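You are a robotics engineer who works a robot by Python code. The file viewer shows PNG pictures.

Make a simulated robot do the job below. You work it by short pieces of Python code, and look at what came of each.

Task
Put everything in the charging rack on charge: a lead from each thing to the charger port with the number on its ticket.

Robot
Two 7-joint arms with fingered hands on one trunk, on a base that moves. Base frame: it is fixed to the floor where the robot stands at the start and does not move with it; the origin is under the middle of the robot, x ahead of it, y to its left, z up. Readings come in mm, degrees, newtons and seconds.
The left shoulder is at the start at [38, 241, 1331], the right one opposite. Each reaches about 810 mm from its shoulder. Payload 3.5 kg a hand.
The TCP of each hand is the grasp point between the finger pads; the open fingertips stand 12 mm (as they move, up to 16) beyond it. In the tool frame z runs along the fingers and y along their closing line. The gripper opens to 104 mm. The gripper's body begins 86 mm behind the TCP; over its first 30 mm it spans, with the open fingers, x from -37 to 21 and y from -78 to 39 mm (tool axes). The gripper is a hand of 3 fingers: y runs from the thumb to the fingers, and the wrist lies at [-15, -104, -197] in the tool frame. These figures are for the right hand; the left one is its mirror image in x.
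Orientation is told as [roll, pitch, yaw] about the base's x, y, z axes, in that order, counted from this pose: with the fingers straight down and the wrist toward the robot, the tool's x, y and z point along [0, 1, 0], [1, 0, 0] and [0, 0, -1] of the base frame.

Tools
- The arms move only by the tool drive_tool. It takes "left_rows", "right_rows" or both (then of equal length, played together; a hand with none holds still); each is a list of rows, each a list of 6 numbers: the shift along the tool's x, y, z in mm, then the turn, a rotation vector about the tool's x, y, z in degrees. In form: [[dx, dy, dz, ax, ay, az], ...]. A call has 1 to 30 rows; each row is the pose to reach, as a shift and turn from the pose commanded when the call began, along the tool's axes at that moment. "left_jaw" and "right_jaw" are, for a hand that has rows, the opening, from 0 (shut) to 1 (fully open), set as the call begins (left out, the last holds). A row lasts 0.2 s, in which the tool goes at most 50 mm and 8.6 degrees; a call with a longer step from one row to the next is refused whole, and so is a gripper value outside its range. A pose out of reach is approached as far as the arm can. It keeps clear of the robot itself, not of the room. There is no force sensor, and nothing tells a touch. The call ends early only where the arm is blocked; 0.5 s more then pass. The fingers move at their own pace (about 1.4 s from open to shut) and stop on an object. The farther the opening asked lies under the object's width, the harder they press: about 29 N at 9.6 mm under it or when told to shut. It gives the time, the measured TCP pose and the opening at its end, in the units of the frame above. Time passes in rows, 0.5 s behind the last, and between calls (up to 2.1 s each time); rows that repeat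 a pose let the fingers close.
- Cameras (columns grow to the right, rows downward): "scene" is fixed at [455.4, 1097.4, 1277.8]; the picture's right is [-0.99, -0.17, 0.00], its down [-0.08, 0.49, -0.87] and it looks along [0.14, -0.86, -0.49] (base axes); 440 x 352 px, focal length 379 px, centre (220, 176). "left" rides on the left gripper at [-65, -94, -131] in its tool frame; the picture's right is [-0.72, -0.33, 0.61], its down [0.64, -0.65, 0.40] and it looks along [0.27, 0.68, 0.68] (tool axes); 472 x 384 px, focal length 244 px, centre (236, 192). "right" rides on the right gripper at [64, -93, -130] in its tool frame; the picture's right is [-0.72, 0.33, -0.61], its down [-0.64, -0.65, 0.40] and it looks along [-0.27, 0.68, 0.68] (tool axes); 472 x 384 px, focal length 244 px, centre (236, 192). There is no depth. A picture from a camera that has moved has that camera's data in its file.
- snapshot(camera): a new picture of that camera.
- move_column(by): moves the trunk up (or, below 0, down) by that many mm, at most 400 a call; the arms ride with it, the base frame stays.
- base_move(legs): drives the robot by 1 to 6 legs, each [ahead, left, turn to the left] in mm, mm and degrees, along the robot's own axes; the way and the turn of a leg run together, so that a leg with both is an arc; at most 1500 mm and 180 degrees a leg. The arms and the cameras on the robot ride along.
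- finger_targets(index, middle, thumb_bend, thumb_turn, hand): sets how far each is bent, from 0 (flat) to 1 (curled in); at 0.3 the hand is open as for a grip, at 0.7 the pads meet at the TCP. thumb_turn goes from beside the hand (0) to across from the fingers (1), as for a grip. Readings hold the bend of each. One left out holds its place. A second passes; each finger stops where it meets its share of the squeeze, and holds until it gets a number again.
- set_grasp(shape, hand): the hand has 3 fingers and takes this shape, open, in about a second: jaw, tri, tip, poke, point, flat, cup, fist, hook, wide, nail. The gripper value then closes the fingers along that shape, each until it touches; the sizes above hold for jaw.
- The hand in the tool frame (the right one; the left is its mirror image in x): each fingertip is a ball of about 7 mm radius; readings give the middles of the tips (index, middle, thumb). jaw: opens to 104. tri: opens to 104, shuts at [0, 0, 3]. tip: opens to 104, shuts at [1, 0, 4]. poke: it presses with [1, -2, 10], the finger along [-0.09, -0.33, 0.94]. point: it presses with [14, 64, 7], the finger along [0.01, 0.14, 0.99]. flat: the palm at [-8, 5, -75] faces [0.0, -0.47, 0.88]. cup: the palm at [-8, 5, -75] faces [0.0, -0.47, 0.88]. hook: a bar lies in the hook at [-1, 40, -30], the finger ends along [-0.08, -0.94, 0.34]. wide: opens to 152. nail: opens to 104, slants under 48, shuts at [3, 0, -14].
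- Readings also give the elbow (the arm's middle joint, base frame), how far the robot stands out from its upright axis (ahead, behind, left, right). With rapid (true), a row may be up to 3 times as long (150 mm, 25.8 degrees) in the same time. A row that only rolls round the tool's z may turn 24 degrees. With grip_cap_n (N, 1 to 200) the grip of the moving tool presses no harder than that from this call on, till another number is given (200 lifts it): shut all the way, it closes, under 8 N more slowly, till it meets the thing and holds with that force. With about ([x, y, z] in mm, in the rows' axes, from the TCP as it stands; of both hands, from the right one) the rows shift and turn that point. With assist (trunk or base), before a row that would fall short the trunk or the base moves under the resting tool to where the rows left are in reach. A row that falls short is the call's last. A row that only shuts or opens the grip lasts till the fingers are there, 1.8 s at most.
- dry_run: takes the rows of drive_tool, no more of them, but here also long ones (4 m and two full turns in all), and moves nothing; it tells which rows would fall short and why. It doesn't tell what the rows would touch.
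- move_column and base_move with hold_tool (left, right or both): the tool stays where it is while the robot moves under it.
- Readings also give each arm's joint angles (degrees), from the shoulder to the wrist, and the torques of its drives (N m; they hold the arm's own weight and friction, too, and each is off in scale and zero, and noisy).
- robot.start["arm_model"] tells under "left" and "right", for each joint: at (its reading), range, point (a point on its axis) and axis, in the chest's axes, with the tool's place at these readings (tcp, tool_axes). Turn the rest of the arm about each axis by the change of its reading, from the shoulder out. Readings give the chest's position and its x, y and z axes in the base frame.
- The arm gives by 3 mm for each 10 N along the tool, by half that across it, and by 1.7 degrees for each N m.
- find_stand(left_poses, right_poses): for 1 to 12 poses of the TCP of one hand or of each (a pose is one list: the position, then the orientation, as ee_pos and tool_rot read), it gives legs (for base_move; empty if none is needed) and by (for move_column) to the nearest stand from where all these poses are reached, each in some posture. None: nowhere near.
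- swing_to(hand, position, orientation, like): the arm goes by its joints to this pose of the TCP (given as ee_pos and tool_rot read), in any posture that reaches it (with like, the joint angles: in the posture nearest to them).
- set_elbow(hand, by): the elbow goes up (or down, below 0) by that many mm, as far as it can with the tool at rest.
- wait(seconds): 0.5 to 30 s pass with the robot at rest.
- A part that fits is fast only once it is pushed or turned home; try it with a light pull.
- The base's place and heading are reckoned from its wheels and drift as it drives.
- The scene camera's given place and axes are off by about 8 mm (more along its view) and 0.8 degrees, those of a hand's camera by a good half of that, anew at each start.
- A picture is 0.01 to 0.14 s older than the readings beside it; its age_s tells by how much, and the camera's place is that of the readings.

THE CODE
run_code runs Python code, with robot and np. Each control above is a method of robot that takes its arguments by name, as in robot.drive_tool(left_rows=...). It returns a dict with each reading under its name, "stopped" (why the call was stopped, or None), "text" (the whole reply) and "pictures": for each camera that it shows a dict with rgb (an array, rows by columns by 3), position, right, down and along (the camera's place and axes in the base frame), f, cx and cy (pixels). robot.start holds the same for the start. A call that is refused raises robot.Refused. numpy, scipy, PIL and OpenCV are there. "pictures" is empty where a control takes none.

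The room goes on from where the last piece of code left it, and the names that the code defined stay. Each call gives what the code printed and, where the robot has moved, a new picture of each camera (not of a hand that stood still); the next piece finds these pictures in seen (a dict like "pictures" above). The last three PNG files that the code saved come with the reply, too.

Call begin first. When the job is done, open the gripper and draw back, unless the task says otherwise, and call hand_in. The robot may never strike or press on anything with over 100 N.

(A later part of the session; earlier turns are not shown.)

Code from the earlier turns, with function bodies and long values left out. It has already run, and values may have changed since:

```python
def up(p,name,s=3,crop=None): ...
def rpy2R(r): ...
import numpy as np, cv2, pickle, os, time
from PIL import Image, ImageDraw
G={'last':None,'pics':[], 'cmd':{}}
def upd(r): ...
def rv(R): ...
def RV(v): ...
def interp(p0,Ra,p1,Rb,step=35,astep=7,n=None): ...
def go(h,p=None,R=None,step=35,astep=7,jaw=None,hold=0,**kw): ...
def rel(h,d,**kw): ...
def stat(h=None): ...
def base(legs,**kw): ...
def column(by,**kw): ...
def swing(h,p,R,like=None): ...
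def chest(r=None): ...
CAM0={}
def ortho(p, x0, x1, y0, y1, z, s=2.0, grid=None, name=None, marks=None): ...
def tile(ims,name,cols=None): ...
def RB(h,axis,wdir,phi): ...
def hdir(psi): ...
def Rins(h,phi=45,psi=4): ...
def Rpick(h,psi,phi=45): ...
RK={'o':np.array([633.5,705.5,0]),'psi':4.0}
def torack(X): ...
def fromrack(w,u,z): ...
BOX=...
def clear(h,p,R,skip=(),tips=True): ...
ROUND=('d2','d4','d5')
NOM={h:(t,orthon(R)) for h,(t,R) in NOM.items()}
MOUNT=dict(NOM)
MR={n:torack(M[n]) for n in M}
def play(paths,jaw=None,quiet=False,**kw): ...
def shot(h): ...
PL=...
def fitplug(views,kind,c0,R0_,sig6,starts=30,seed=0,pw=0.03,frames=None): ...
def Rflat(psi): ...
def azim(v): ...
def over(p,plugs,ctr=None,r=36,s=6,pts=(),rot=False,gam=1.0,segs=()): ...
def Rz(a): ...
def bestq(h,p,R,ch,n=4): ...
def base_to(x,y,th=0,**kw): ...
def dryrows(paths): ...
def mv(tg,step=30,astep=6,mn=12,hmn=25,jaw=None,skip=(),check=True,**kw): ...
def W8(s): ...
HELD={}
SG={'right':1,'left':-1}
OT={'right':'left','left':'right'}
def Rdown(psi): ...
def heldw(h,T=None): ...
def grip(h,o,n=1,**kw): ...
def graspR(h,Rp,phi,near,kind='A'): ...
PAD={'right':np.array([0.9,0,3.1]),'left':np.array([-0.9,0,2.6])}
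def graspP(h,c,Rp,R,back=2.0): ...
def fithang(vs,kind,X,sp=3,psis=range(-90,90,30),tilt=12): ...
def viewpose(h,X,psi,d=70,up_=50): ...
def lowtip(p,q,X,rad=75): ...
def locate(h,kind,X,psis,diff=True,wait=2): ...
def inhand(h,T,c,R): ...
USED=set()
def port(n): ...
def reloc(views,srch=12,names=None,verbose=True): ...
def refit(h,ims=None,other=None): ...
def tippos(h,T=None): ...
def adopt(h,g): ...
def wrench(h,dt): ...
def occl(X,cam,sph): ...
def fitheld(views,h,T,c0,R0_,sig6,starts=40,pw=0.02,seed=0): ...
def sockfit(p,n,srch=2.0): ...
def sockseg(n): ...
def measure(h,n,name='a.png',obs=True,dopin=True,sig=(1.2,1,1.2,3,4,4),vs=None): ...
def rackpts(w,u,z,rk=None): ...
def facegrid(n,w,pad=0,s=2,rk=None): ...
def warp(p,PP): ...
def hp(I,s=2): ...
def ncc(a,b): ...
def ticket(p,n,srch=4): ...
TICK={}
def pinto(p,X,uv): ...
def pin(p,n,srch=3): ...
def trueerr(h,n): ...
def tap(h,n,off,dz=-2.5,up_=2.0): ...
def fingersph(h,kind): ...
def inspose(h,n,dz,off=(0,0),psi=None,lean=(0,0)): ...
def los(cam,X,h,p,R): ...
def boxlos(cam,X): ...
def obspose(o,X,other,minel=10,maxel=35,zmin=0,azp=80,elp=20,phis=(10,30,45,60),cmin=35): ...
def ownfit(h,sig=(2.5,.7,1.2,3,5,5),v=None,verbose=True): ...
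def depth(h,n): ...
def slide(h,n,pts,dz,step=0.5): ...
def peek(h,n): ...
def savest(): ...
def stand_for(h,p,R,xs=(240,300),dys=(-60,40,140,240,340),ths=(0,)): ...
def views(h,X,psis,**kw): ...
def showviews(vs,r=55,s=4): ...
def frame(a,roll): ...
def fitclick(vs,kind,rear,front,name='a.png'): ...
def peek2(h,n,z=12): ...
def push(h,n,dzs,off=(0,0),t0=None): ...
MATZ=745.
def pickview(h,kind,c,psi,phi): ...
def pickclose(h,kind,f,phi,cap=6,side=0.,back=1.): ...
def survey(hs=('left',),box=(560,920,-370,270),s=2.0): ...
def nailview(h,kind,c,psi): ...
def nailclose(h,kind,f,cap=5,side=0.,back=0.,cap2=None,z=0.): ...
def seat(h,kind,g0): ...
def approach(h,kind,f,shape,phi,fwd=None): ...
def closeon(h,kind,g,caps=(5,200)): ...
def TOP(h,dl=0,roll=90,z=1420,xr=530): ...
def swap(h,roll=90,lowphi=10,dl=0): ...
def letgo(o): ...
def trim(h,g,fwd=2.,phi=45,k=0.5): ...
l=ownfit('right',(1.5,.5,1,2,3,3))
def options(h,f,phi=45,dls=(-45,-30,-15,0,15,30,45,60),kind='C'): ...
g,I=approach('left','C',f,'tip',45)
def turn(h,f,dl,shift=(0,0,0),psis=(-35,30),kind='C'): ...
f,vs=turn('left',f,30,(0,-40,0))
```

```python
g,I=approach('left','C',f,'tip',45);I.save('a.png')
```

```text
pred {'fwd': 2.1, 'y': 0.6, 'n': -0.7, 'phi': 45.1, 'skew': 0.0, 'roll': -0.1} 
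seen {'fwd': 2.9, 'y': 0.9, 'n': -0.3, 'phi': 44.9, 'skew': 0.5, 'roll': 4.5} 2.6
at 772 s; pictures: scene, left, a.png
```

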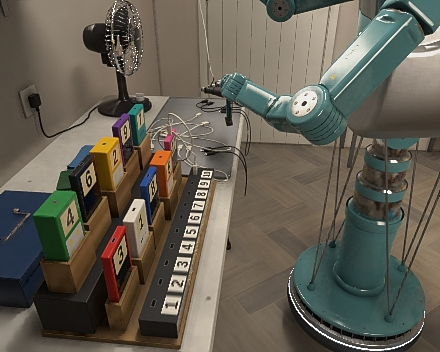

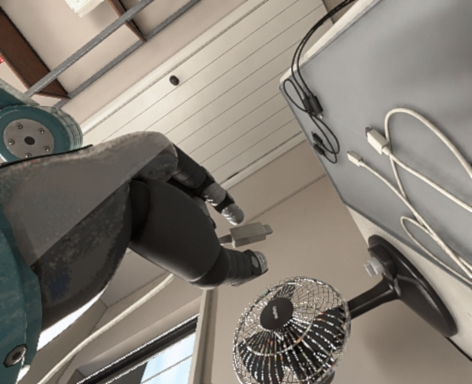

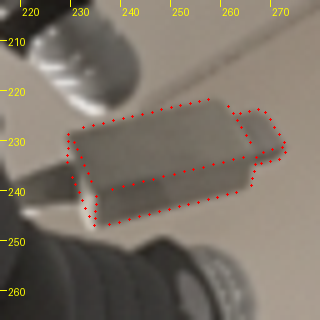

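```python
lib23=r'''
def trim(h,g,fwd=2.,phi=45,k=0.5):
    p0,Ra=G['cmd'][h];Rn=graspR(h,g[1],phi,Ra,HK.get(h,'A'));R=Ra@RV(k*rv(Ra.T@Rn));go(h,g[0]-fwd*g[1][:,0]-R@PAD[h],R,step=3)
HK={}
def level(top):
    o=top;h=OT[o];s=SG[h];b=G['last']['robot x, y, heading'];c0=np.array([b[0]+525,b[1],0]);Y=np.array([0,1.,0]);Z=np.array([0,0,1.])
    mv({h:[(c0-s*50*Y+950*Z,Rins(h,45,0)),(c0-s*130*Y+1000*Z,None),(c0-s*140*Y+1050*Z,None),(c0-s*140*Y+1070*Z,Rins(h,45,4))],
        o:[(c0+s*110*Y+1370*Z,rpy2R([-s*85,0,0])),(c0+s*170*Y+1220*Z,Rpick(o,-s*100,45)),(c0+s*170*Y+1110*Z,Rpick(o,-s*150,45)),(c0+s*140*Y+1070*Z,Rins(o,45,4))]},step=22)
def torackbase(y,x=120):
    b=G['last']['robot x, y, heading'];base_to(70,b[1]);base_to(70,y);base_to(x,y,hold_tool='both')
    reloc([shot('left'),shot('right')])
def turn(h,f,dl,shift=(0,0,0),psis=(-35,30),kind='C'):
    o=OT[h];tp,tR=G['cmd'][o];sh=np.array(shift,float)
    mv({h:viewpose(h,f[0],0,d=120,up_=55)})
    mv({o:(tp+sh,Rz(dl)@tR)},step=8,astep=3);W8(6)
    c=tp+sh+Rz(dl)@(f[0]-tp);Rp=Rz(dl)@f[1];vs=views(h,c,psis,up_=55)
    g=fitplug(vs,kind,c,Rp,[4,4,4,8*(kind!='B'),5,5],90,pw=0.01);g=fitplug(vs,kind,g[0],g[1],[1,1,1,5*(kind!='B'),3,3],14,pw=0.01)
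    print(g[0]-c,rv(Rp.T@g[1]),g[2]);return g,vs
def options(h,f,phi=45,dls=(-45,-30,-15,0,15,30,45,60)):
    o=OT[h];ch=chest();tp,tR=G['cmd'][o]
    for dl in dls:
        s='%d top %d:'%(dl,bestq(o,tp,Rz(dl)@tR,ch,3)[0])
        c=tp+Rz(dl)@(f[0]-tp);Rp=Rz(dl)@f[1]
        for k in (1,-1):
            R=RB(h,Rp[:,0],k*Rp[:,1],phi);m=bestq(h,c,R,ch,3)[0]
            if m>0: s+=' z%s m%d c%d'%(R[:,2].round(1),m,clear(h,c,R)[0])
        print(s)
def survey(hs=('left',),box=(560,920,-370,270),s=1.8):
    for k,nm in zip(hs,('a.png','b.png')): ortho(shot(k),*box,750,s,50,nm)
'''
open('/workdir/lib23.py','w').write(lib23); exec(lib23)
trim('left',g);I=closeon('left','C',g,(4,12,25))
level('right');column(60);torackbase(450);stat()
ims=[I]
for k in ('left','right'):
    v=ownfit(k,(1.5,.5,1,2,3,3));ims.append(over(v,[heldw(k,v['T'])],r=32,s=5,gam=.8))
tile(ims,'a.png')
```

```text
left {'fwd': 2.1, 'y': 0.3, 'n': -0.4, 'phi': 45.4, 'skew': -1.3, 'roll': 2.6} 2.1
2.8 [[-1.0, 9.2, 4.7], [9.2, -3.0, -58.4], [-0.3, -11.7, 3.4]]
reloc n 15 shift [ 1.85  3.92  0.38 -1.37] err med/max 0.3 0.61
reloc n 14 shift [0.03 0.03 0.01 0.03] err med/max 0.24 0.65
left [ 593.7  580.8 1129.6] [ 45.2   0.2 -87.1] open 2.6 err [0. 0. 0.] [0. 0. 0.] q [  38.   30.  -21.  132. -130.   85.  132.]
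right [ 588.4  300.6 1131.2] [-45.    0.1  92.9] open 9.1 err [0. 0. 0.] [0. 0. 0.] q [ 49.  51. -36. 129.  67. -64. -47.]
base [118.6, 448.4, -0.7] chest [147.2, 451.3, 1282.9] [0.9972, -0.0082, -0.0741] out [487.0, 240.0, 453.0, 538.0] t 794.1
left {'fwd': -1.9, 'y': -0.2, 'n': 2.1, 'phi': 44.3, 'skew': 0.1, 'roll': 4.2} 1.2
right {'fwd': 2.5, 'y': 0.2, 'n': -1.0, 'phi': 46.0, 'skew': 1.2, 'roll': 2.8} 2.2
at 795 s; pictures: scene, right, left, a.png
```

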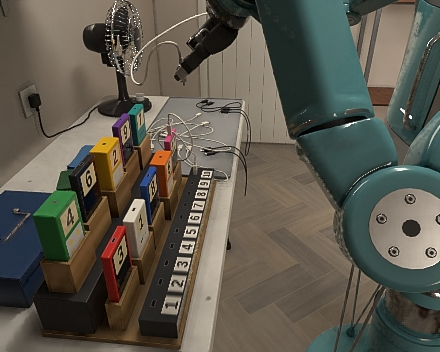

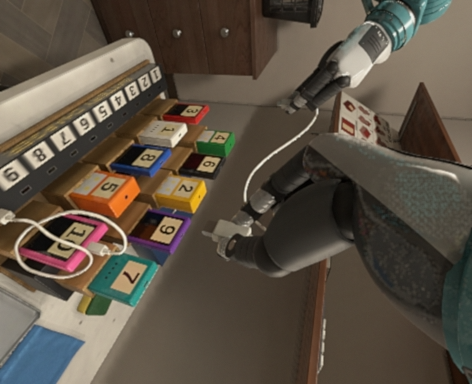

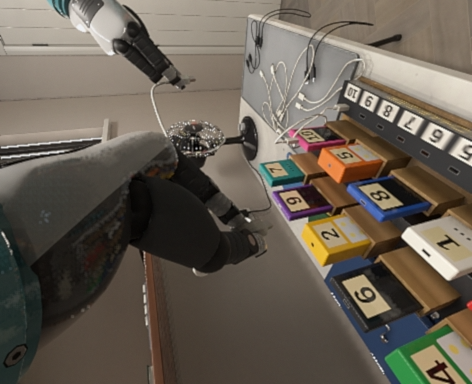

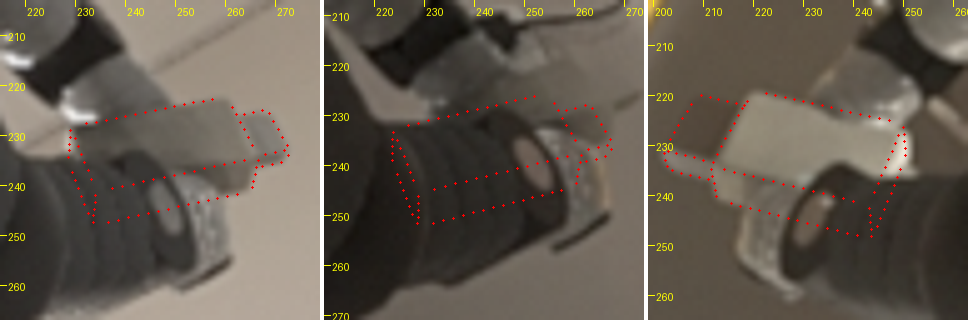

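```python
print(G['last']['left_fingertips'])
mv({'left':([640,540,1060],Rins('left',45,4)),'right':([640,330,1090],Rins('right',45,4))})
ob2=obspose('right',tippos('left'),G['cmd']['left'],minel=-15,maxel=15,azp=70,elp=-3,phis=(0,10,20,30));mv({'right':ob2},step=20)
vs=[shot('left'),shot('right')];c=heldw('left')[1]
tile([over(v,[],c,r=r_,s=s_,gam=.6) for v,r_,s_ in zip(vs,(32,26),(7,9))],'a.png',2);print(G['last']['left_fingertips'])
```

```text
[[-1.5, 10.4, 3.8], [9.2, -3.0, -58.4], [-1.2, -10.6, 2.6]]
obs [ 656.06  412.49 1117.74] el,az,D,clr,hh,los,phi,dps [1, 69, 270, 85, 42, 7, 0, 15]
[[-1.5, 10.4, 3.8], [9.2, -3.0, -58.4], [0.7, -10.8, 3.4]]
at 799 s; pictures: scene, right, left, a.png
```

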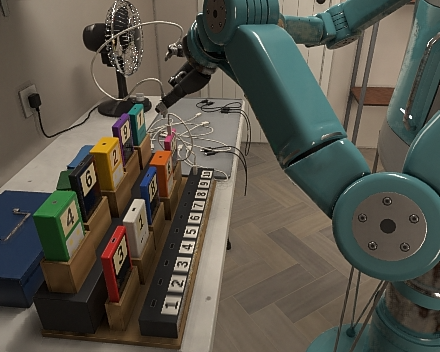

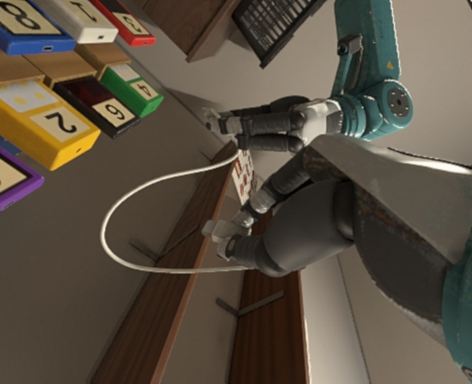

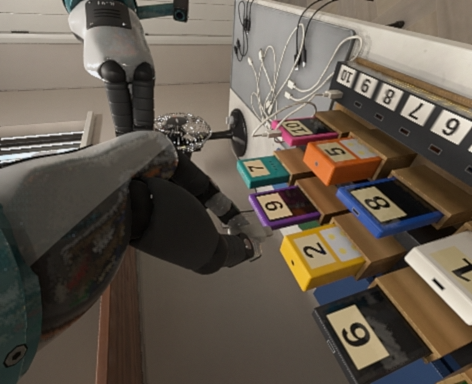

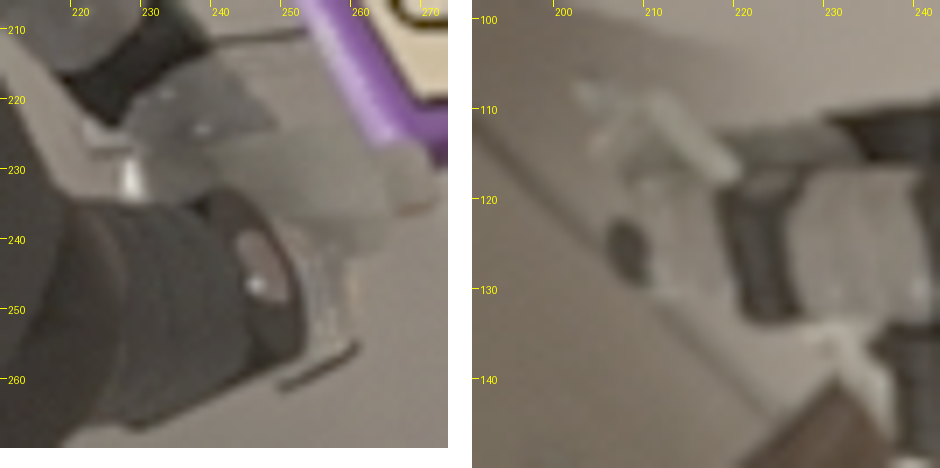

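```python
def nominal(h,kind,fwd=2.3,n_=0.,phi=45):
    s=SG[h];f_=np.radians(phi);a=np.array([s*np.cos(f_),0,np.sin(f_)]);nn=np.array([-s*a[2],0,s*a[0]]);y=np.array([0,1.,0])
    HELD[h]=(kind,PAD[h]+fwd*a+n_*nn,np.array([a,y,np.cross(a,y)]).T)
h,n='left','d8';nominal(h,'C');T=vs[0]['T'];k,c,Rp=heldw(h,T)
g=fitheld(vs,h,T,c,Rp,(1,.5,1,2,3,3));print(inhand(h,T,g[0],g[1]),g[2]);HELD[h]=('C',T[1].T@(g[0]-T[0]),T[1].T@g[1])
ps=inspose(h,n,3);ob=obspose('right',port(n),ps,azp=70,elp=22,cmin=25)
mv({'right':[(ob[0]+[-20,-10,60],ob[1]),ob],h:[(ps[0]+[-30,10,90],ps[1]),(ps[0]+[0,0,30],ps[1])]},step=20)
mv({h:inspose(h,n,8)},step=6,mn=0);W8(.5);g,vs=measure(h,n,sig=(.8,.7,.8,2,2,2));print(inhand(h,vs[0]['T'],g[0],g[1]))
```

```text
{'fwd': 2.2, 'y': -0.1, 'n': -0.8, 'phi': 45.5, 'skew': -3.8, 'roll': -0.0} 1.67
obs [ 705.55  377.56 1036.83] el,az,D,clr,hh,los,phi,dps [25, 66, 320, 29, 71, 9, 30, 15]
d8 tip(w,u,z) [ 0.41 -0.28  7.21] pred [ 0.2 -1.   8.4] lean(w,u) -1.2 2.5 yaw 1.4 sc 1.82 pins [[0.1, 0.7, -0.5], [0.4, -0.4, -0.4]]
{'fwd': 3.3, 'y': -0.3, 'n': -0.4, 'phi': 44.4, 'skew': -1.4, 'roll': 1.2}
at 803 s; pictures: scene, right, left, a.png
```

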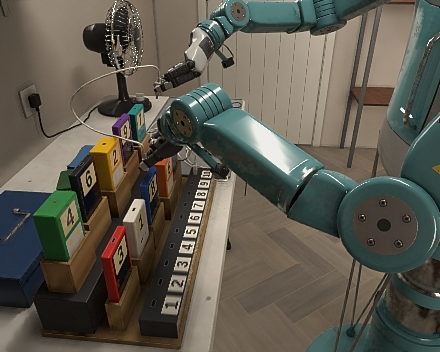

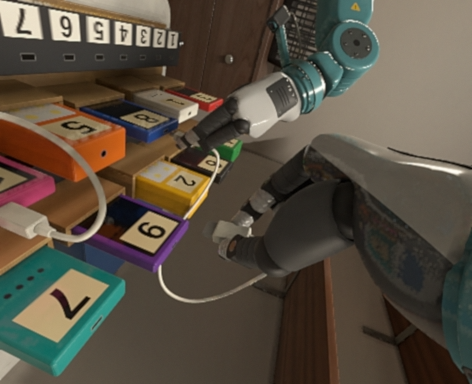

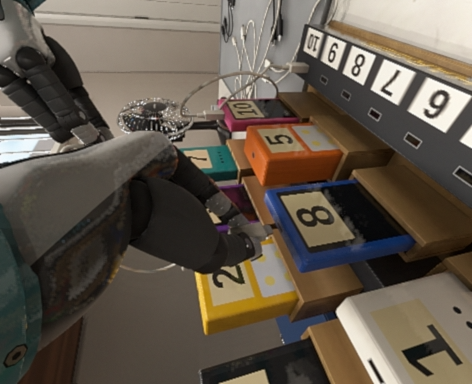

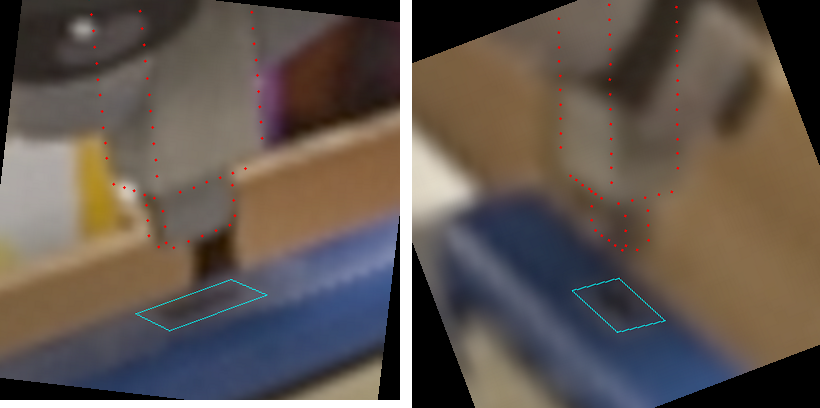

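```python
lib24=r'''
def align(h,n,dz=3.5):
    mv({h:inspose(h,n,dz)},step=2,mn=0,skip=tuple(BOX));g,vs=measure(h,n,sig=(.6,.6,.6,1.5,1.5,1.5),name=None);adopt(h,g)
PR={}
def press(h,n,z0,z1,ku=0.33,kw=-0.08,sat=10,wig=0.7,off=(0,0),show=True):
    G['contact'][h]=True;path=[];k=0;dz=z0
    if z0>0:
        r=go(h,*inspose(h,n,1.5,off),step=1.5);PR['t0']=np.array(r[h+'_joint torques']);dz=1.5
    def o(dz): ov=min(max(-dz-1,0),sat);return np.array([kw*ov,SG[h]*ku*ov])+off
    while dz>z1+1e-6:
        dz=max(dz-0.5,z1);k+=1;w=wig if dz<-0.4 else 0
        path.append(inspose(h,n,dz,o(dz)+w*np.array([np.cos(k*np.pi/3),np.sin(k*np.pi/3)])))
    path+=[inspose(h,n,z1,o(z1))]
    r=play({h:path});print('dz',z1,'err',(G['meas'][h][0]-G['cmd'][h][0]).round(1),'F',wrench(h,np.array(r[h+'_joint torques'])-PR['t0']).round(0))
    if show: return peek2(h,n)
def release(h,n,zn,back=60,up_=25):
    c=G['cmd'][h];t=inspose(h,n,zn);play({h:interp(*c,*t,1.5)});print('unloaded err',(G['meas'][h][0]-G['cmd'][h][0]).round(1))
    grip(h,(PL[HELD[h][0]]['W']+14)/104,grip_cap_n=200);G['contact'][h]=False;HELD.pop(h);USED.add(n);p0=G['cmd'][h][0];w=hdir(RK['psi'])
    mv({h:[(p0-.45*back*w+[0,0,up_*.5],None),(p0-back*w+[0,0,up_],None)]},step=10,check=False);grip(h,0.06);savest();return peek2(h,n)
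'''
open('/workdir/lib24.py','w').write(lib24); exec(lib24)
open('/workdir/lib24.py','a').write('''
def savest():
    pickle.dump(dict(MR=MR,MOUNT=MOUNT,NOM=NOM,RK=RK,CAM0=CAM0,PL=PL,USED=USED,TICK=TICK,PAD=PAD),open('/workdir/state.pkl','wb'))
''')
adopt(h,g);align(h,n);ims=press(h,n,1.5,-3.5)+press(h,n,-3.5,-7)
tile(ims[0::2]+ims[1::2],'a.png',2)
```

```text
d8 tip(w,u,z) [-0.    0.73  4.02] pred [ 0.2 -0.1  3.5] lean(w,u) -0.3 0.9 yaw 0.3 sc 1.99 pins [[-0.1, 0.0, -0.1], [0.4, -0.3, -0.4]]
dz -3.5 err [-1.  -0.8  1.4] F [ 3. -2.  3.]
dz -7 err [-1.2 -1.6  3.6] F [ 3. -3.  4.]
at 809 s; pictures: scene, left, a.png
```

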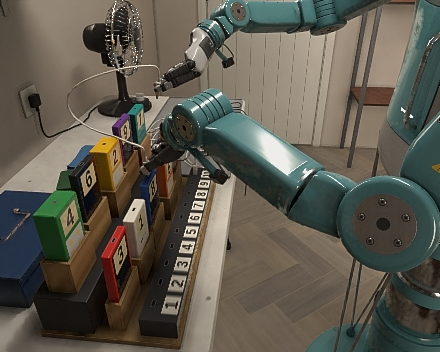

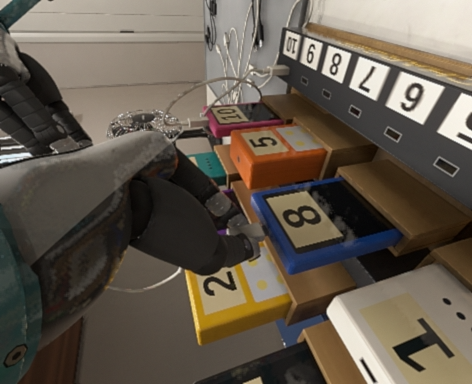

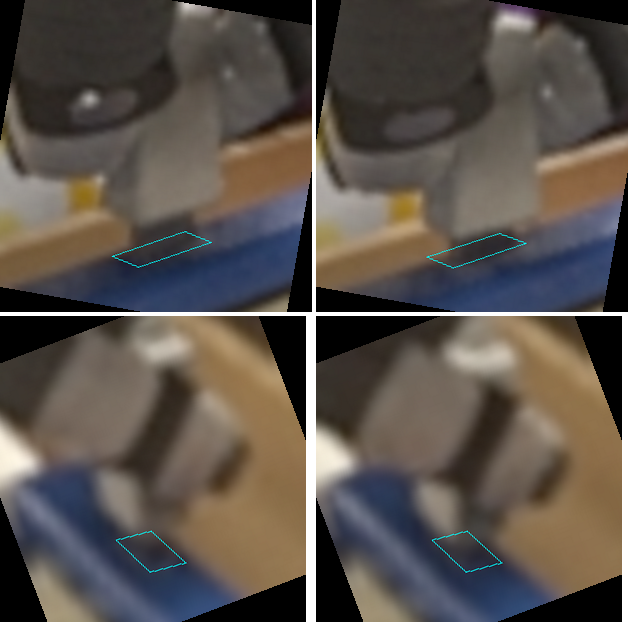

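```python
ims=press(h,n,-7,-11.5)+press(h,n,-11.5,-15.5)
tile(ims[0::2]+ims[1::2],'a.png',2)
```

```text
dz -11.5 err [-0.9 -3.1  4.2] F [ 3. -3.  7.]
dz -15.5 err [-0.3 -3.5  7.7] F [-0. -1. 13.]
at 814 s; pictures: scene, left, a.png
```

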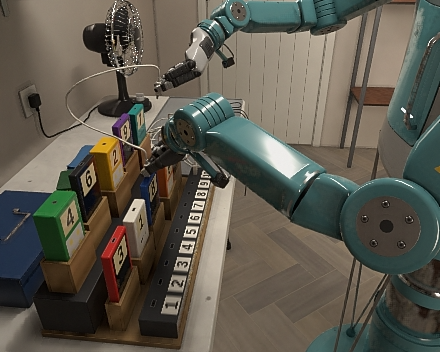

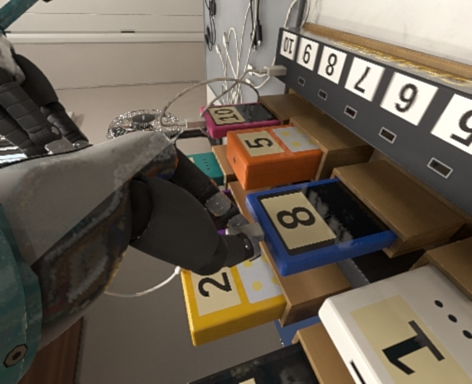

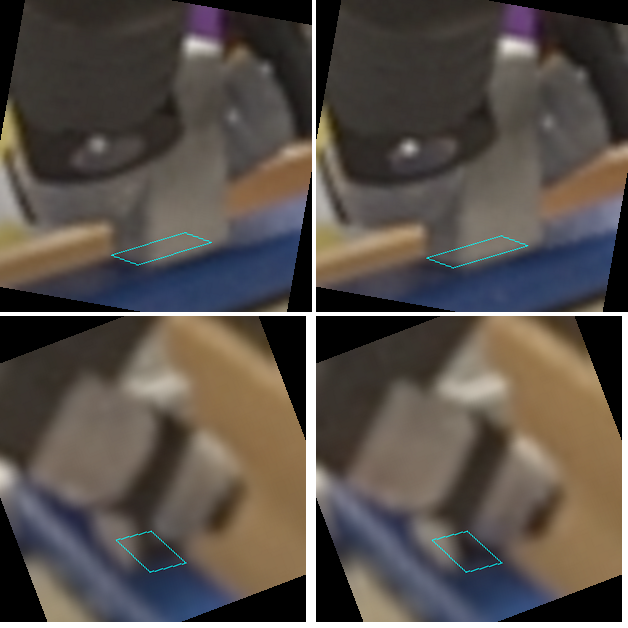

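```python
ims=release(h,n,-7.5);tile(ims,'a.png')
mv({'left':[([600,560,980],Rins('left',45,4)),([560,620,960],Rins('left',35,4))]},step=20)
h,n='right','p8'
mv({h:[([660,370,1130],Rins(h,45,4)),([560,360,1110],None),([540,370,950],None)]},step=20)
```

```text
unloaded err [-0.1 -0.8  2.7]
at 827 s; pictures: scene, right, left, a.png
```

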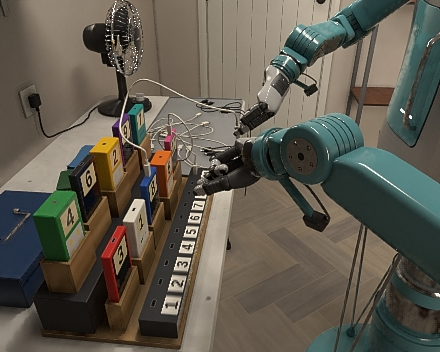

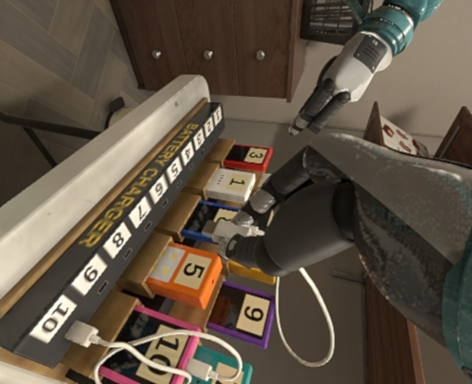

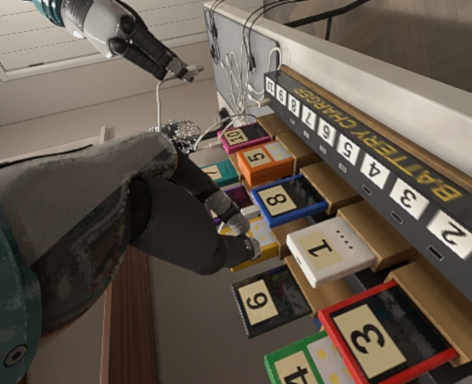

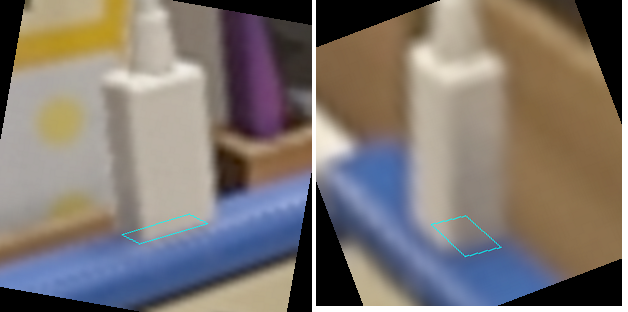

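```python
def hoverport(h,n,**kw):
    o=OT[h];v=ownfit(h,(1.2,.5,1,2,3,3));ps=inspose(h,n,4);a=dict(minel=18,maxel=40,azp=60,elp=26,cmin=25);a.update(kw)
    ob=obspose(o,port(n),ps,**a);w=hdir(RK['psi'])
    mv({h:[(ps[0]-60*w+[0,0,60],ps[1]),(ps[0]+[0,0,18],ps[1])],o:[(ob[0]-40*w+[0,0,20],ob[1]),ob]},step=15,mn=3)
    mv({h:inspose(h,n,9)},step=5,check=False);W8(.5)
    g,vs=measure(h,n,sig=(.8,.7,.8,2,2,2));print(inhand(h,vs[0]['T'],g[0],g[1]));return g
g=hoverport(h,n)
```

```text
right {'fwd': 2.9, 'y': -0.0, 'n': 0.1, 'phi': 42.7, 'skew': 1.0, 'roll': 3.8} 2.65
obs [626.22 556.45 852.9 ] el,az,D,clr,hh,los,phi,dps [20, 60, 320, 35, 68, 14, 45, 0]
no pin in left
p8 tip(w,u,z) [-0.37 -0.31  8.36] pred [-0.2 -0.   8.7] lean(w,u) -0.8 -0.8 yaw -0.4 sc 1.84 pins [[0.4, -0.3, 0.1], [0.0]]
{'fwd': 3.0, 'y': -0.2, 'n': 0.4, 'phi': 41.9, 'skew': 1.9, 'roll': 4.2}
at 832 s; pictures: scene, right, left, a.png
```

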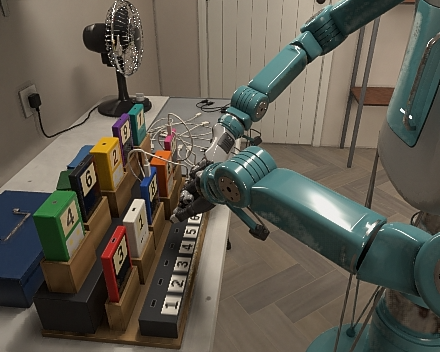

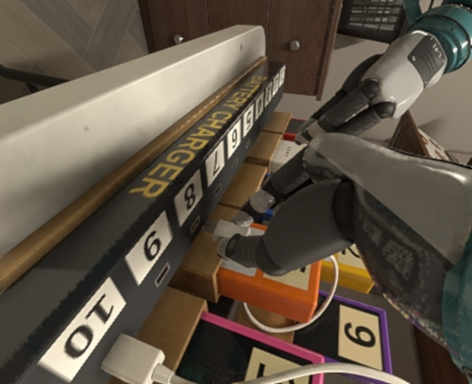

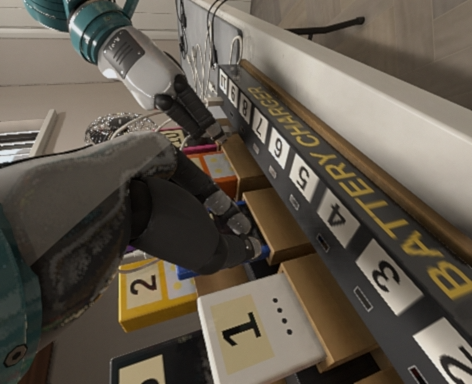

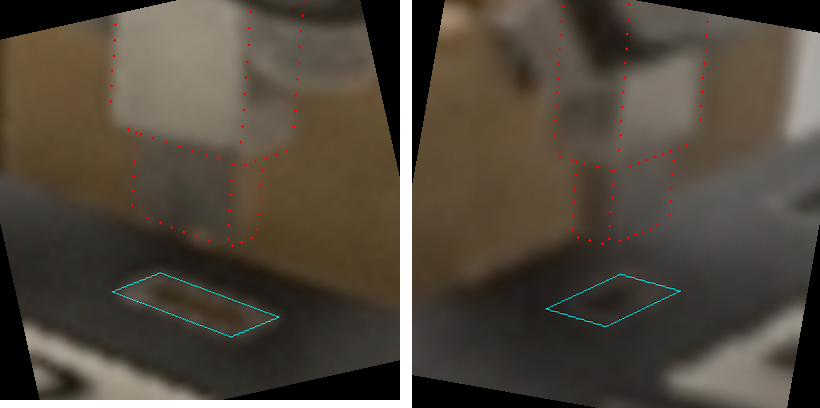

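```python
adopt(h,g);align(h,n);ims=press(h,n,1.5,-7)+press(h,n,-7,-13)+press(h,n,-13,-18)
tile(ims[0::2]+ims[1::2],'a.png',3)
```

```text
no pin in left
p8 tip(w,u,z) [ 0.01 -0.59  4.4 ] pred [-0.  -0.4  4. ] lean(w,u) -0.4 -0.9 yaw -0.5 sc 1.85 pins [[0.5, -0.7, -0.2], [0.0]]
dz -7 err [0.8 1.8 4. ] F [0. 2. 7.]
dz -13 err [1.2 2.3 7.7] F [ 0.  4. 11.]
dz -18 err [1.4 1.1 8.9] F [-1.  0. 15.]
at 842 s; pictures: scene, right, a.png
```

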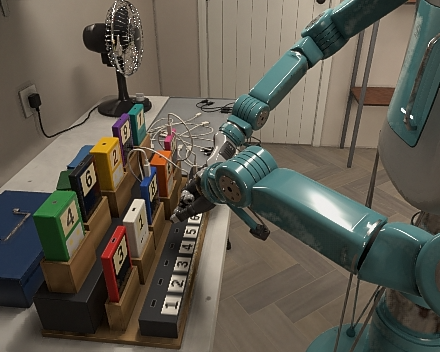

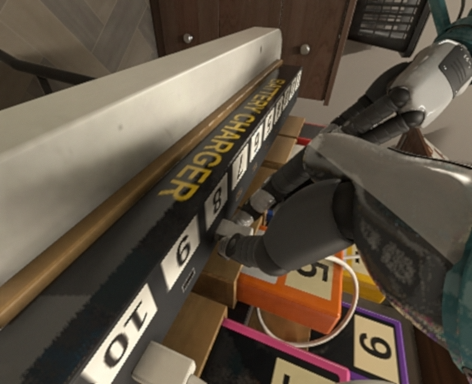

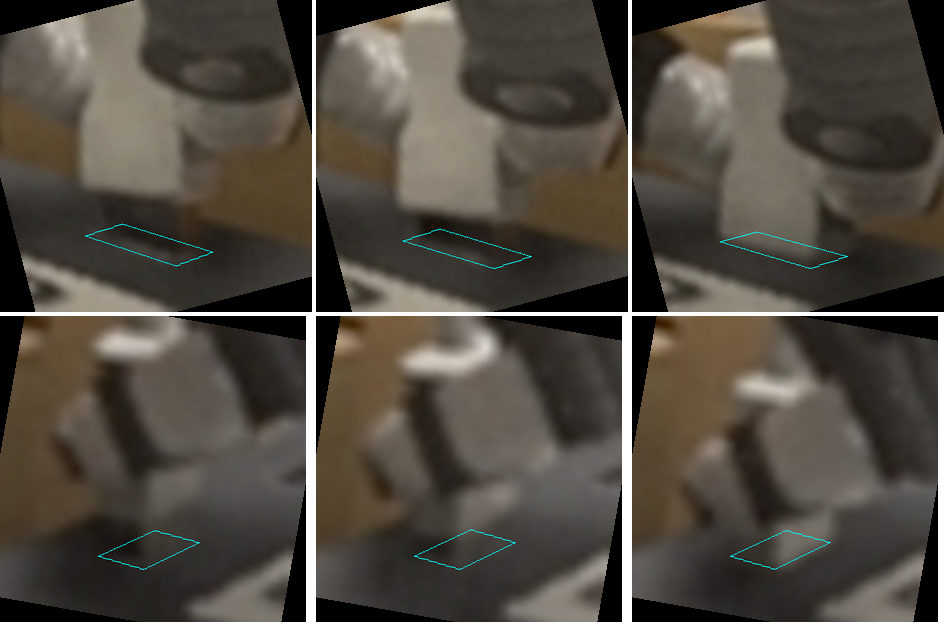

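```python
ims=press(h,n,-18,-21);ims+=release(h,n,-10.5,70,40);tile(ims,'a.png')
mv({'right':[([560,330,930],Rins('right',45,4)),([580,300,1060],Rins('right',55,4)),([640,290,1110],rpy2R([0,20,15]))],'left':[([560,600,930],Rins('left',45,4)),([580,620,1060],Rins('left',55,4)),([640,620,1110],rpy2R([0,20,-10]))]})
l=shot('left');up(l,'b.png',2,crop=(172,0,472,384))
```

```text
dz -21 err [1.6 0.9 9.7] F [-4. -0. 17.]
unloaded err [-1.1 -1.6  0.5]
Traceback (most recent call last):
  File "code131", line 3, in <module>
    mv({'right':[([560,330,930],Rins('right',45,4)),([580,300,1060],Rins('right',55,4)),([640,290,1110],rpy2R([0,20,15]))],'left':[([560,600,930],Rins('left',45,4)),([580,620,1060],Rins('left',55,4)),([640,620,1110],rpy2R([0,20,-10]))]})
    ~~^^^^^^^^^^^^^^^^^^^^^^^^^^^^^^^^^^^^^^^^^^^^^^^^^^^^^^^^^^^^^^^^^^^^^^^^^^^^^^^^^^^^^^^^^^^^^^^^^^^^^^^^^^^^^^^^^^^^^^^^^^^^^^^^^^^^^^^^^^^^^^^^^^^^^^^^^^^^^^^^^^^^^^^^^^^^^^^^^^^^^^^^^^^^^^^^^^^^^^^^^^^^^^^^^^^^^^^^^^^^^^^^^^^^^^^
Exception: dry: left hand would fall short: row 20, 21, 22, 23, 24, 25 (row 20: joint 6, 7 at its end (1 is at the shoulder); short by 3.0 mm and 3.0 degrees; another posture of the arm reaches the last pose; with assist the robot looks for a place from which the rows are in reach)
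at 851 s; pictures: scene, right, a.png
```

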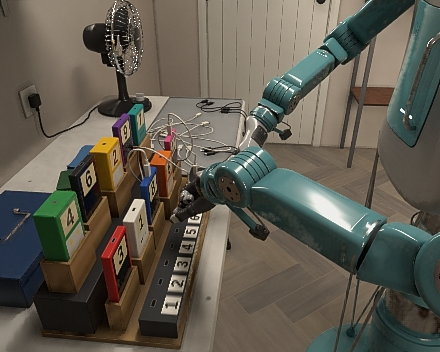

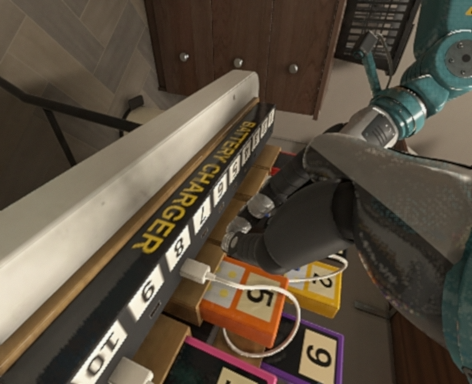

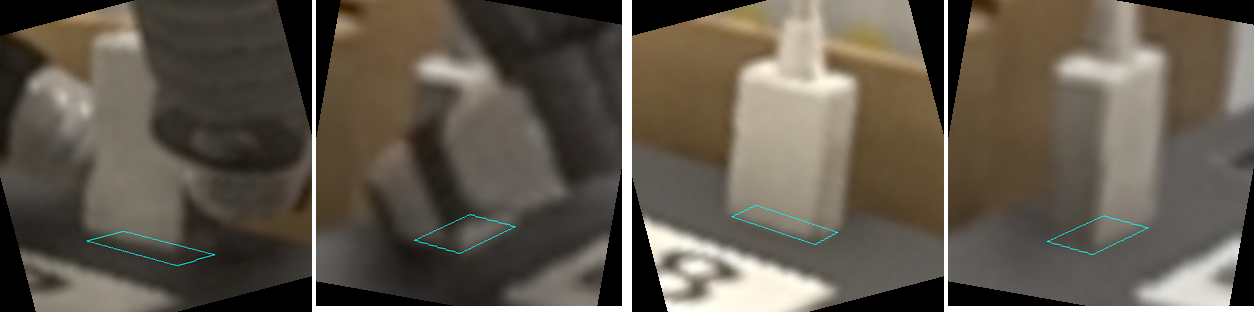

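```python
lib25=r'''
def seated(n,vs,kind=None):
    kind=kind or ('A' if n[0]=='p' else 'B' if n in ROUND else 'C');PL['_']=dict(PL[kind],tl=0.02,tw=0.02,tt=0.02)
    c=port(n)+[0,0,PL[kind]['L']/2];g=fitplug(vs,'_',c,Rdown(RK['psi']),[1.5,.7,.7,0,1,1],15,pw=0.01)
    e=torack(g[0])-torack(c);print(n,'seat offset (w,u,z)',e.round(1),g[2]);return g
QN={'left':[45,45,-45,115,55,-55,-45],'right':[45,45,-45,115,55,-55,-45]}
def unflip(h):
    q=G['last'][h+'_joint angles']
    if q[5]>0 or abs(q[4])>120 or abs(q[6])>140:
        swing(h,*G['cmd'][h],like=QN[h]);print('unflip',h,np.round(q),np.round(G['last'][h+'_joint angles']))
'''
open('/workdir/lib25.py','w').write(lib25); exec(lib25)
vs=[shot('right'),shot('left')];seated('p8',vs);seated('d8',vs[1:])
mv({'right':[([560,330,930],Rins('right',45,4)),([570,300,1040],Rins('right',55,4))],'left':[([560,600,930],Rins('left',45,4)),([570,660,1040],Rins('left',55,4))]})
base([[-60,0,0]]);mv({'left':([540,700,1080],None)});unflip('left');unflip('right')
mv({'right':([640,290,1130],rpy2R([0,20,15])),'left':([640,580,1110],rpy2R([0,20,-10]))})
l=shot('left');up(l,'b.png',2,crop=(172,0,472,384))
```

```text
p8 seat offset (w,u,z) [-0.4 -0.1  1.3] 3.04
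d8 seat offset (w,u,z) [ 0.3 -0.3  0.2] 1.11
unflip left [  30.   50.  -12.  120. -105.   74.  120.] [ 36.  61. -24. 120.  80. -62. -58.]
at 863 s; pictures: scene, right, left, b.png
```

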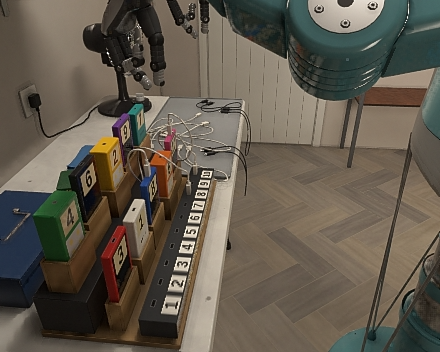

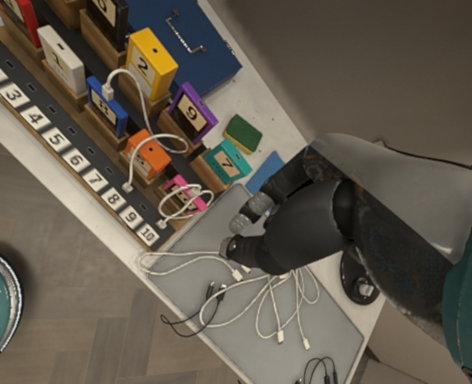

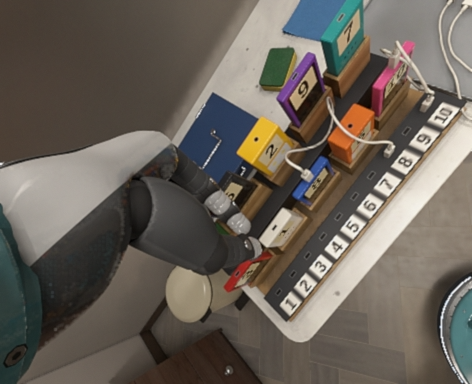

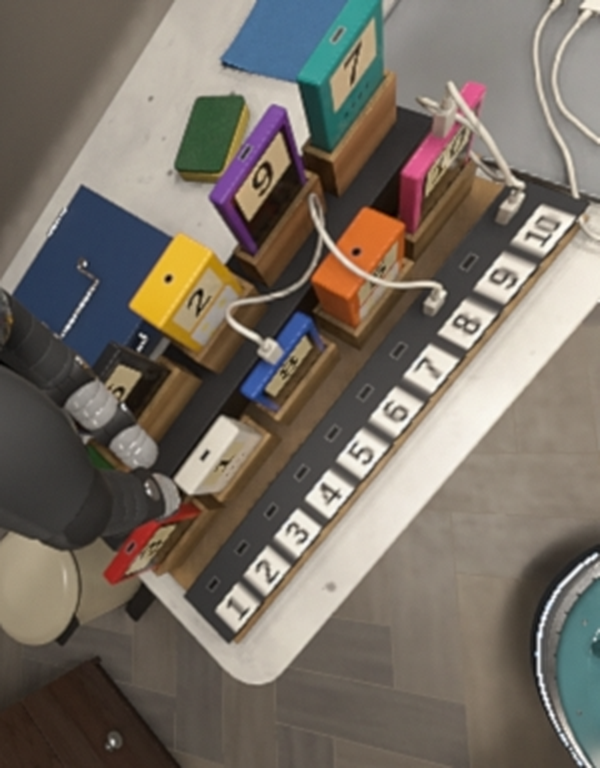

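```python
BOX['loop8']=([-5,195,790],[110,345,990])
def lowview(h,u,z=800,w=-135,psi=None):
    R=Rins(h,10,RK['psi']-SG[h]*34 if psi is None else psi);cam=fromrack(w,u,z);return cam-R@MOUNT[h][0],R
def frontpatch(p,n,s=8,hu=16,z0=-5,z1=34):
    u=MR[n][1]+np.arange(-hu*s,hu*s)/s;z=MR[n][2]+np.arange(z1*s,z0*s,-1)/s;Z,U=np.meshgrid(z,u,indexing='ij')
    kind='A' if n[0]=='p' else 'B' if n in ROUND else 'C'
    I=Image.fromarray((255*(np.clip(warp(p,rackpts(np.full_like(U,MR[n][0]-PL[kind]['T']/2),U,Z))[0],0,255)/255)**.7).astype(np.uint8));d=ImageDraw.Draw(I)
    for zz in (0,PL[kind]['L']): d.line([(0,(z1-zz)*s),(18,(z1-zz)*s)],fill=(255,0,0));d.line([(I.width-18,(z1-zz)*s),(I.width,(z1-zz)*s)],fill=(255,0,0))
    d.text((2,2),n,fill=(255,255,0));return I
open('/workdir/lib25.py','a').write('''
def lowview(h,u,z=800,w=-135,psi=None):
    R=Rins(h,10,RK['psi']-SG[h]*34 if psi is None else psi);cam=fromrack(w,u,z);return cam-R@MOUNT[h][0],R
def frontpatch(p,n,s=8,hu=16,z0=-5,z1=34):
    u=MR[n][1]+np.arange(-hu*s,hu*s)/s;z=MR[n][2]+np.arange(z1*s,z0*s,-1)/s;Z,U=np.meshgrid(z,u,indexing='ij')
    kind='A' if n[0]=='p' else 'B' if n in ROUND else 'C'
    I=Image.fromarray((255*(np.clip(warp(p,rackpts(np.full_like(U,MR[n][0]-PL[kind]['T']/2),U,Z))[0],0,255)/255)**.7).astype(np.uint8));d=ImageDraw.Draw(I)
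    for zz in (0,PL[kind]['L']): d.line([(0,(z1-zz)*s),(18,(z1-zz)*s)],fill=(255,0,0));d.line([(I.width-18,(z1-zz)*s),(I.width,(z1-zz)*s)],fill=(255,0,0))
    d.text((2,2),n,fill=(255,255,0));return I
''')
pv=lowview('right',370,812,-200);print(pv[0],clear('right',*pv))
mv({'right':[([560,280,1040],Rins('right',45,0)),(pv[0]+[-20,0,60],pv[1]),pv]});v=shot('right')
tile([frontpatch(v,'p8'),frontpatch(v,'p9'),frontpatch(v,'p10')],'a.png');print(RK)
```

```text
[633.14 345.73 858.67] (5.5, 'loop10', 11)
Traceback (most recent call last):
  File "code133", line 22, in <module>
    mv({'right':[([560,280,1040],Rins('right',45,0)),(pv[0]+[-20,0,60],pv[1]),pv]});v=shot('right')
    ~~^^^^^^^^^^^^^^^^^^^^^^^^^^^^^^^^^^^^^^^^^^^^^^^^^^^^^^^^^^^^^^^^^^^^^^^^^^^^^
Exception: clearance right (5.5, 'loop10', 11)
at 863 s; pictures: none, as the robot has not moved
```

```python
pv=lowview('right',370,812,-235)
mv({'right':[([560,280,1040],Rins('right',45,0)),(pv[0]+[-20,0,60],pv[1]),pv]});v=shot('right')
tile([frontpatch(v,'p8'),frontpatch(v,'p9'),frontpatch(v,'p10')],'a.png');print(RK)
```

```text
{'o': array([623.49, 711.74,  -0.61]), 'psi': np.float64(4.88662675933136)}
at 869 s; pictures: scene, right, a.png
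```

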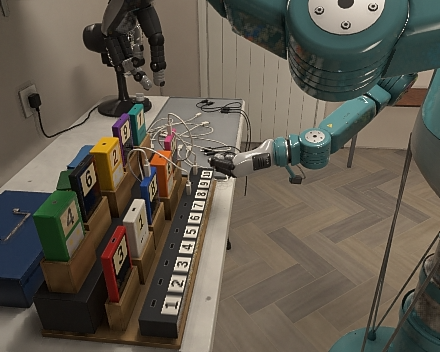

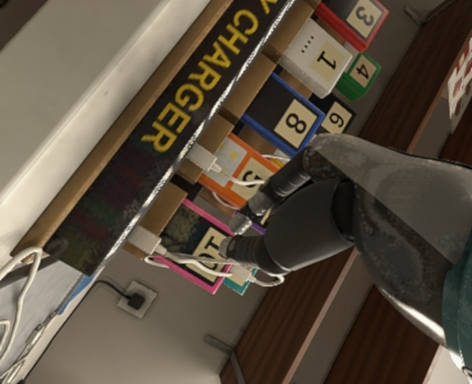

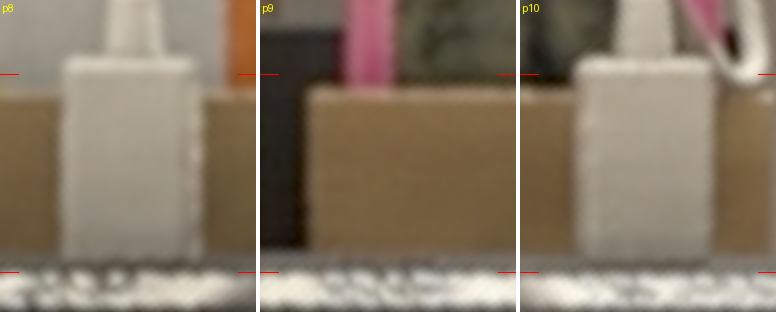

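```python
open('/workdir/notes.txt','a').write('done d8-p8. Use nail grip to lift, tip pinch phi45 for both plugs (double dangle), press() with wiggle.\n')
mv({'right':[(pv[0]+[-40,0,80],pv[1]),([560,280,1060],Rins('right',45,0)),([580,260,1110],rpy2R([0,15,15]))],'left':([590,620,1120],rpy2R([0,15,-10]))})
base_to(60,-450);base_to(250,-450);column(-60);stat()
mv({'left':([700,-210,900],rpy2R([-10,20,0]))});l=shot('left');ortho(l,590,850,-420,-150,750,4,50,'a.png')
```

```text
left [ 779.9 -279.7 1061.4] [ -0.3  15.  -10. ] open 5.1 err [0. 0. 0.] [0. 0. 0.] q [  68.   24.  -35.   97.   47. -113.   32.]
right [ 770.2 -639.5 1051.2] [-0.1 15.  15.1] open 5.8 err [0. 0. 0.] [0. 0. 0.] q [  70.   32.  -42.   99.   56. -106.   30.]
base [251.8, -450.5, -0.1] chest [292.6, -449.8, 1224.6] [0.9936, -0.0057, -0.1128] out [593.0, 240.0, 421.0, 460.0] t 883.3
at 885 s; pictures: scene, right, left, a.png
```

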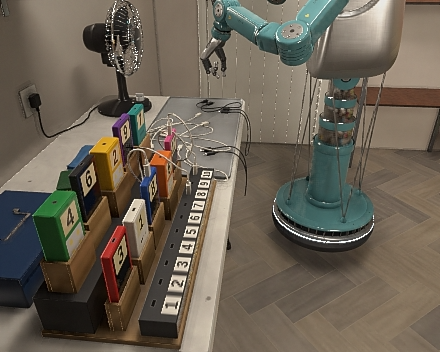

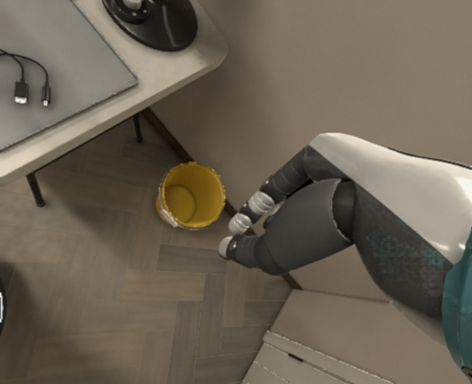

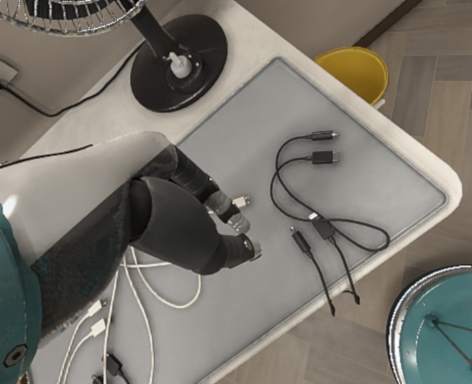

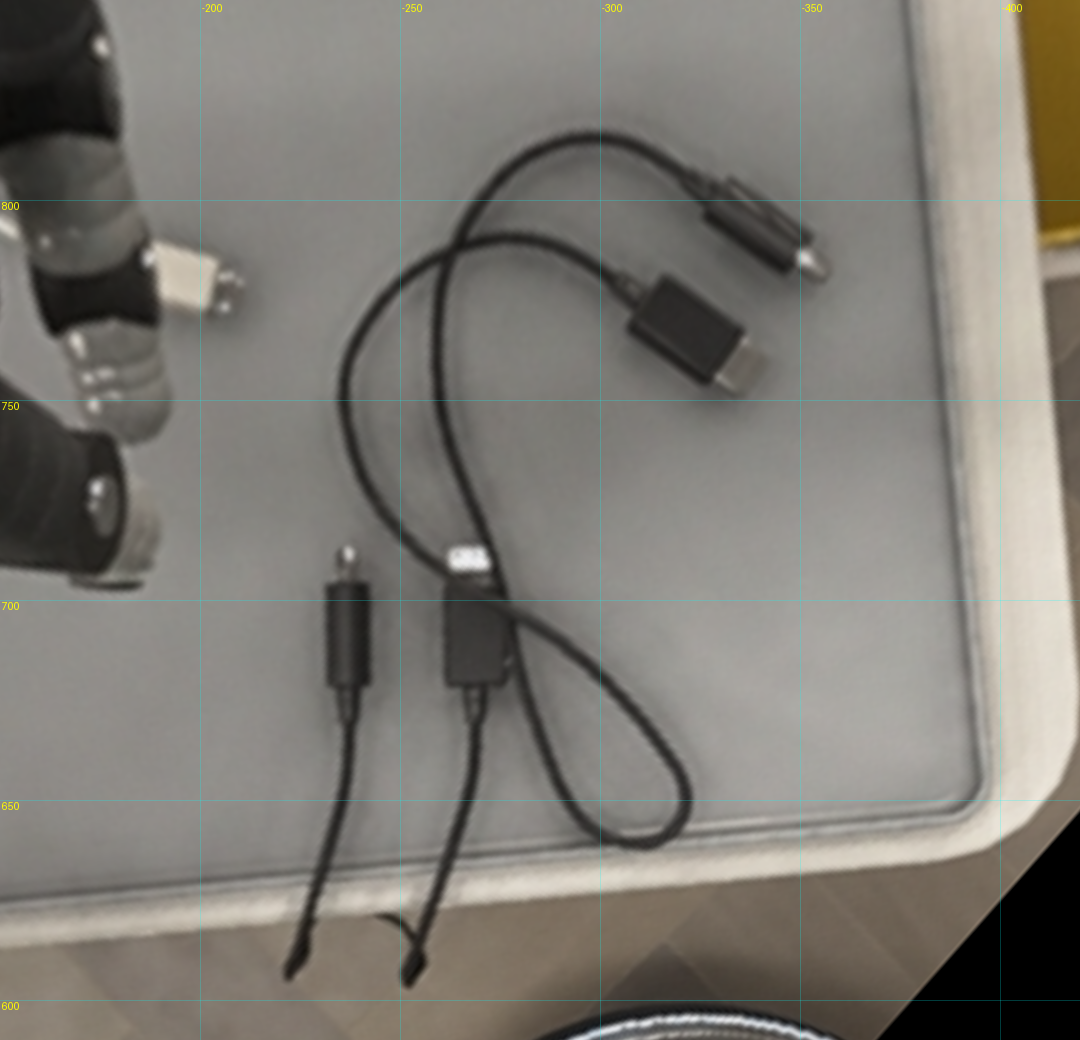

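```python
lib26=r'''
def tipview(h,kind,c,psi):
    c=np.array([c[0],c[1],MATZ+PL[kind]['T']/2]);R=Rpick(h,psi,0)
    if G['last'][h+'_shape']!='tip': upd(robot.set_grasp(shape='tip',hand=h))
    mv({h:[(c+[0,0,120],R),(c+[0,0,40]-35*hdir(psi),R)]},jaw={h:(PL[kind]['W']+6)/104},mn=5,grip_cap_n=200);v=shot(h)
    f=fitplug([v],kind,c,Rflat(psi),[3,3,0,0,0,6],40);print('plug',f[0],round(azim(f[1][:,0]),1),f[2]);return f,v
def spread(h,kind,f,side=0.,op=0.78,back=0.):
    psi=azim(f[1][:,0]);R=Rpick(h,psi,0);c=f[0]+side*f[1][:,1]-back*f[1][:,0];c[2]=MATZ+12.5
    mv({h:(c+[0,0,20],R)},mn=-20,step=10);G['contact'][h]=True;r=go(h,c,R,step=3);print('err',(G['meas'][h][0]-G['cmd'][h][0]).round(1))
    for o in np.arange(0.36,op+.01,0.14): grip(h,o)
    rel(h,[0,0,40],step=10);G['contact'][h]=False
def nailclose(h,kind,f,cap=5,side=0.,back=0.,z=0.):
    psi=azim(f[1][:,0]);R=Rpick(h,psi,0);c=f[0]-back*f[1][:,0]+side*f[1][:,1];c[2]=MATZ+z;tg=c-R@np.array([SG[h]*2.5,-.5,-7.])
    mv({h:(tg+[0,0,20],R)},mn=-20,step=10);go(h,tg+[0,0,4],R,step=4)
    G['contact'][h]=True;t0=np.array(G['last'][h+'_joint torques'])
    for dz in (-1,-2.3,-3.6,-4.9):
        r=go(h,tg+[0,0,dz],R,step=1.5);F=wrench(h,np.array(r[h+'_joint torques'])-t0)
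        if F[2]>3.5 or (G['meas'][h][0]-G['cmd'][h][0])[2]>2: break
    print('touch',dz,'err',(G['meas'][h][0]-G['cmd'][h][0]).round(1),'F',F.round(0));v0=shot(h)
    r=grip(h,0.0,grip_cap_n=cap);r=rel(h,[0,0,32-dz],step=8);G['contact'][h]=False;grip(h,0.0,grip_cap_n=13);v=shot(h)
    g=fitplug([v],kind,f[0]+[0,0,31],f[1],[1.5,.6,2,6*(kind!='B'),5,5],20);print('in hand',(v['T'][1].T@(g[0]-v['T'][0])).round(1),(v['T'][1].T@g[1])[:,0].round(2),g[2],G['last'][h+'_fingertips'][0::2])
    return [over(v0,[(kind,f[0],f[1])],r=32,s=5,gam=.7),over(v,[(kind,g[0],g[1])],r=32,s=5,gam=.7)]
'''
open('/workdir/lib26.py','w').write(lib26); exec(lib26)
h='left';f,v=tipview(h,'A',[767.5,-321.5],-124);ims=[over(v,[('A',f[0],f[1])],r=45,s=4,gam=.7)]
fb=fitplug([v],'B',[794,-339,750.5],Rflat(-124),[3,3,0,0,0,6],30);print(fb[0],fb[2]);ims.append(over(v,[('B',fb[0],fb[1])],r=26,s=7,gam=.7))
spread(h,'A',f,side=-0.5)
f,v=nailview(h,'A',f[0],azim(f[1][:,0]));ims.append(over(v,[('A',f[0],f[1])],r=60,s=3,gam=.7));tile(ims,'a.png')
```

```text
plug [ 766.72 -321.7   748.9 ] -125.6 3.05
[ 792.17 -339.3   750.5 ] 2.7
err [0.5 0.2 0.8]
plug [ 767.85 -321.4   748.9 ] -125.2 2.98
at 898 s; pictures: scene, left, a.png
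```

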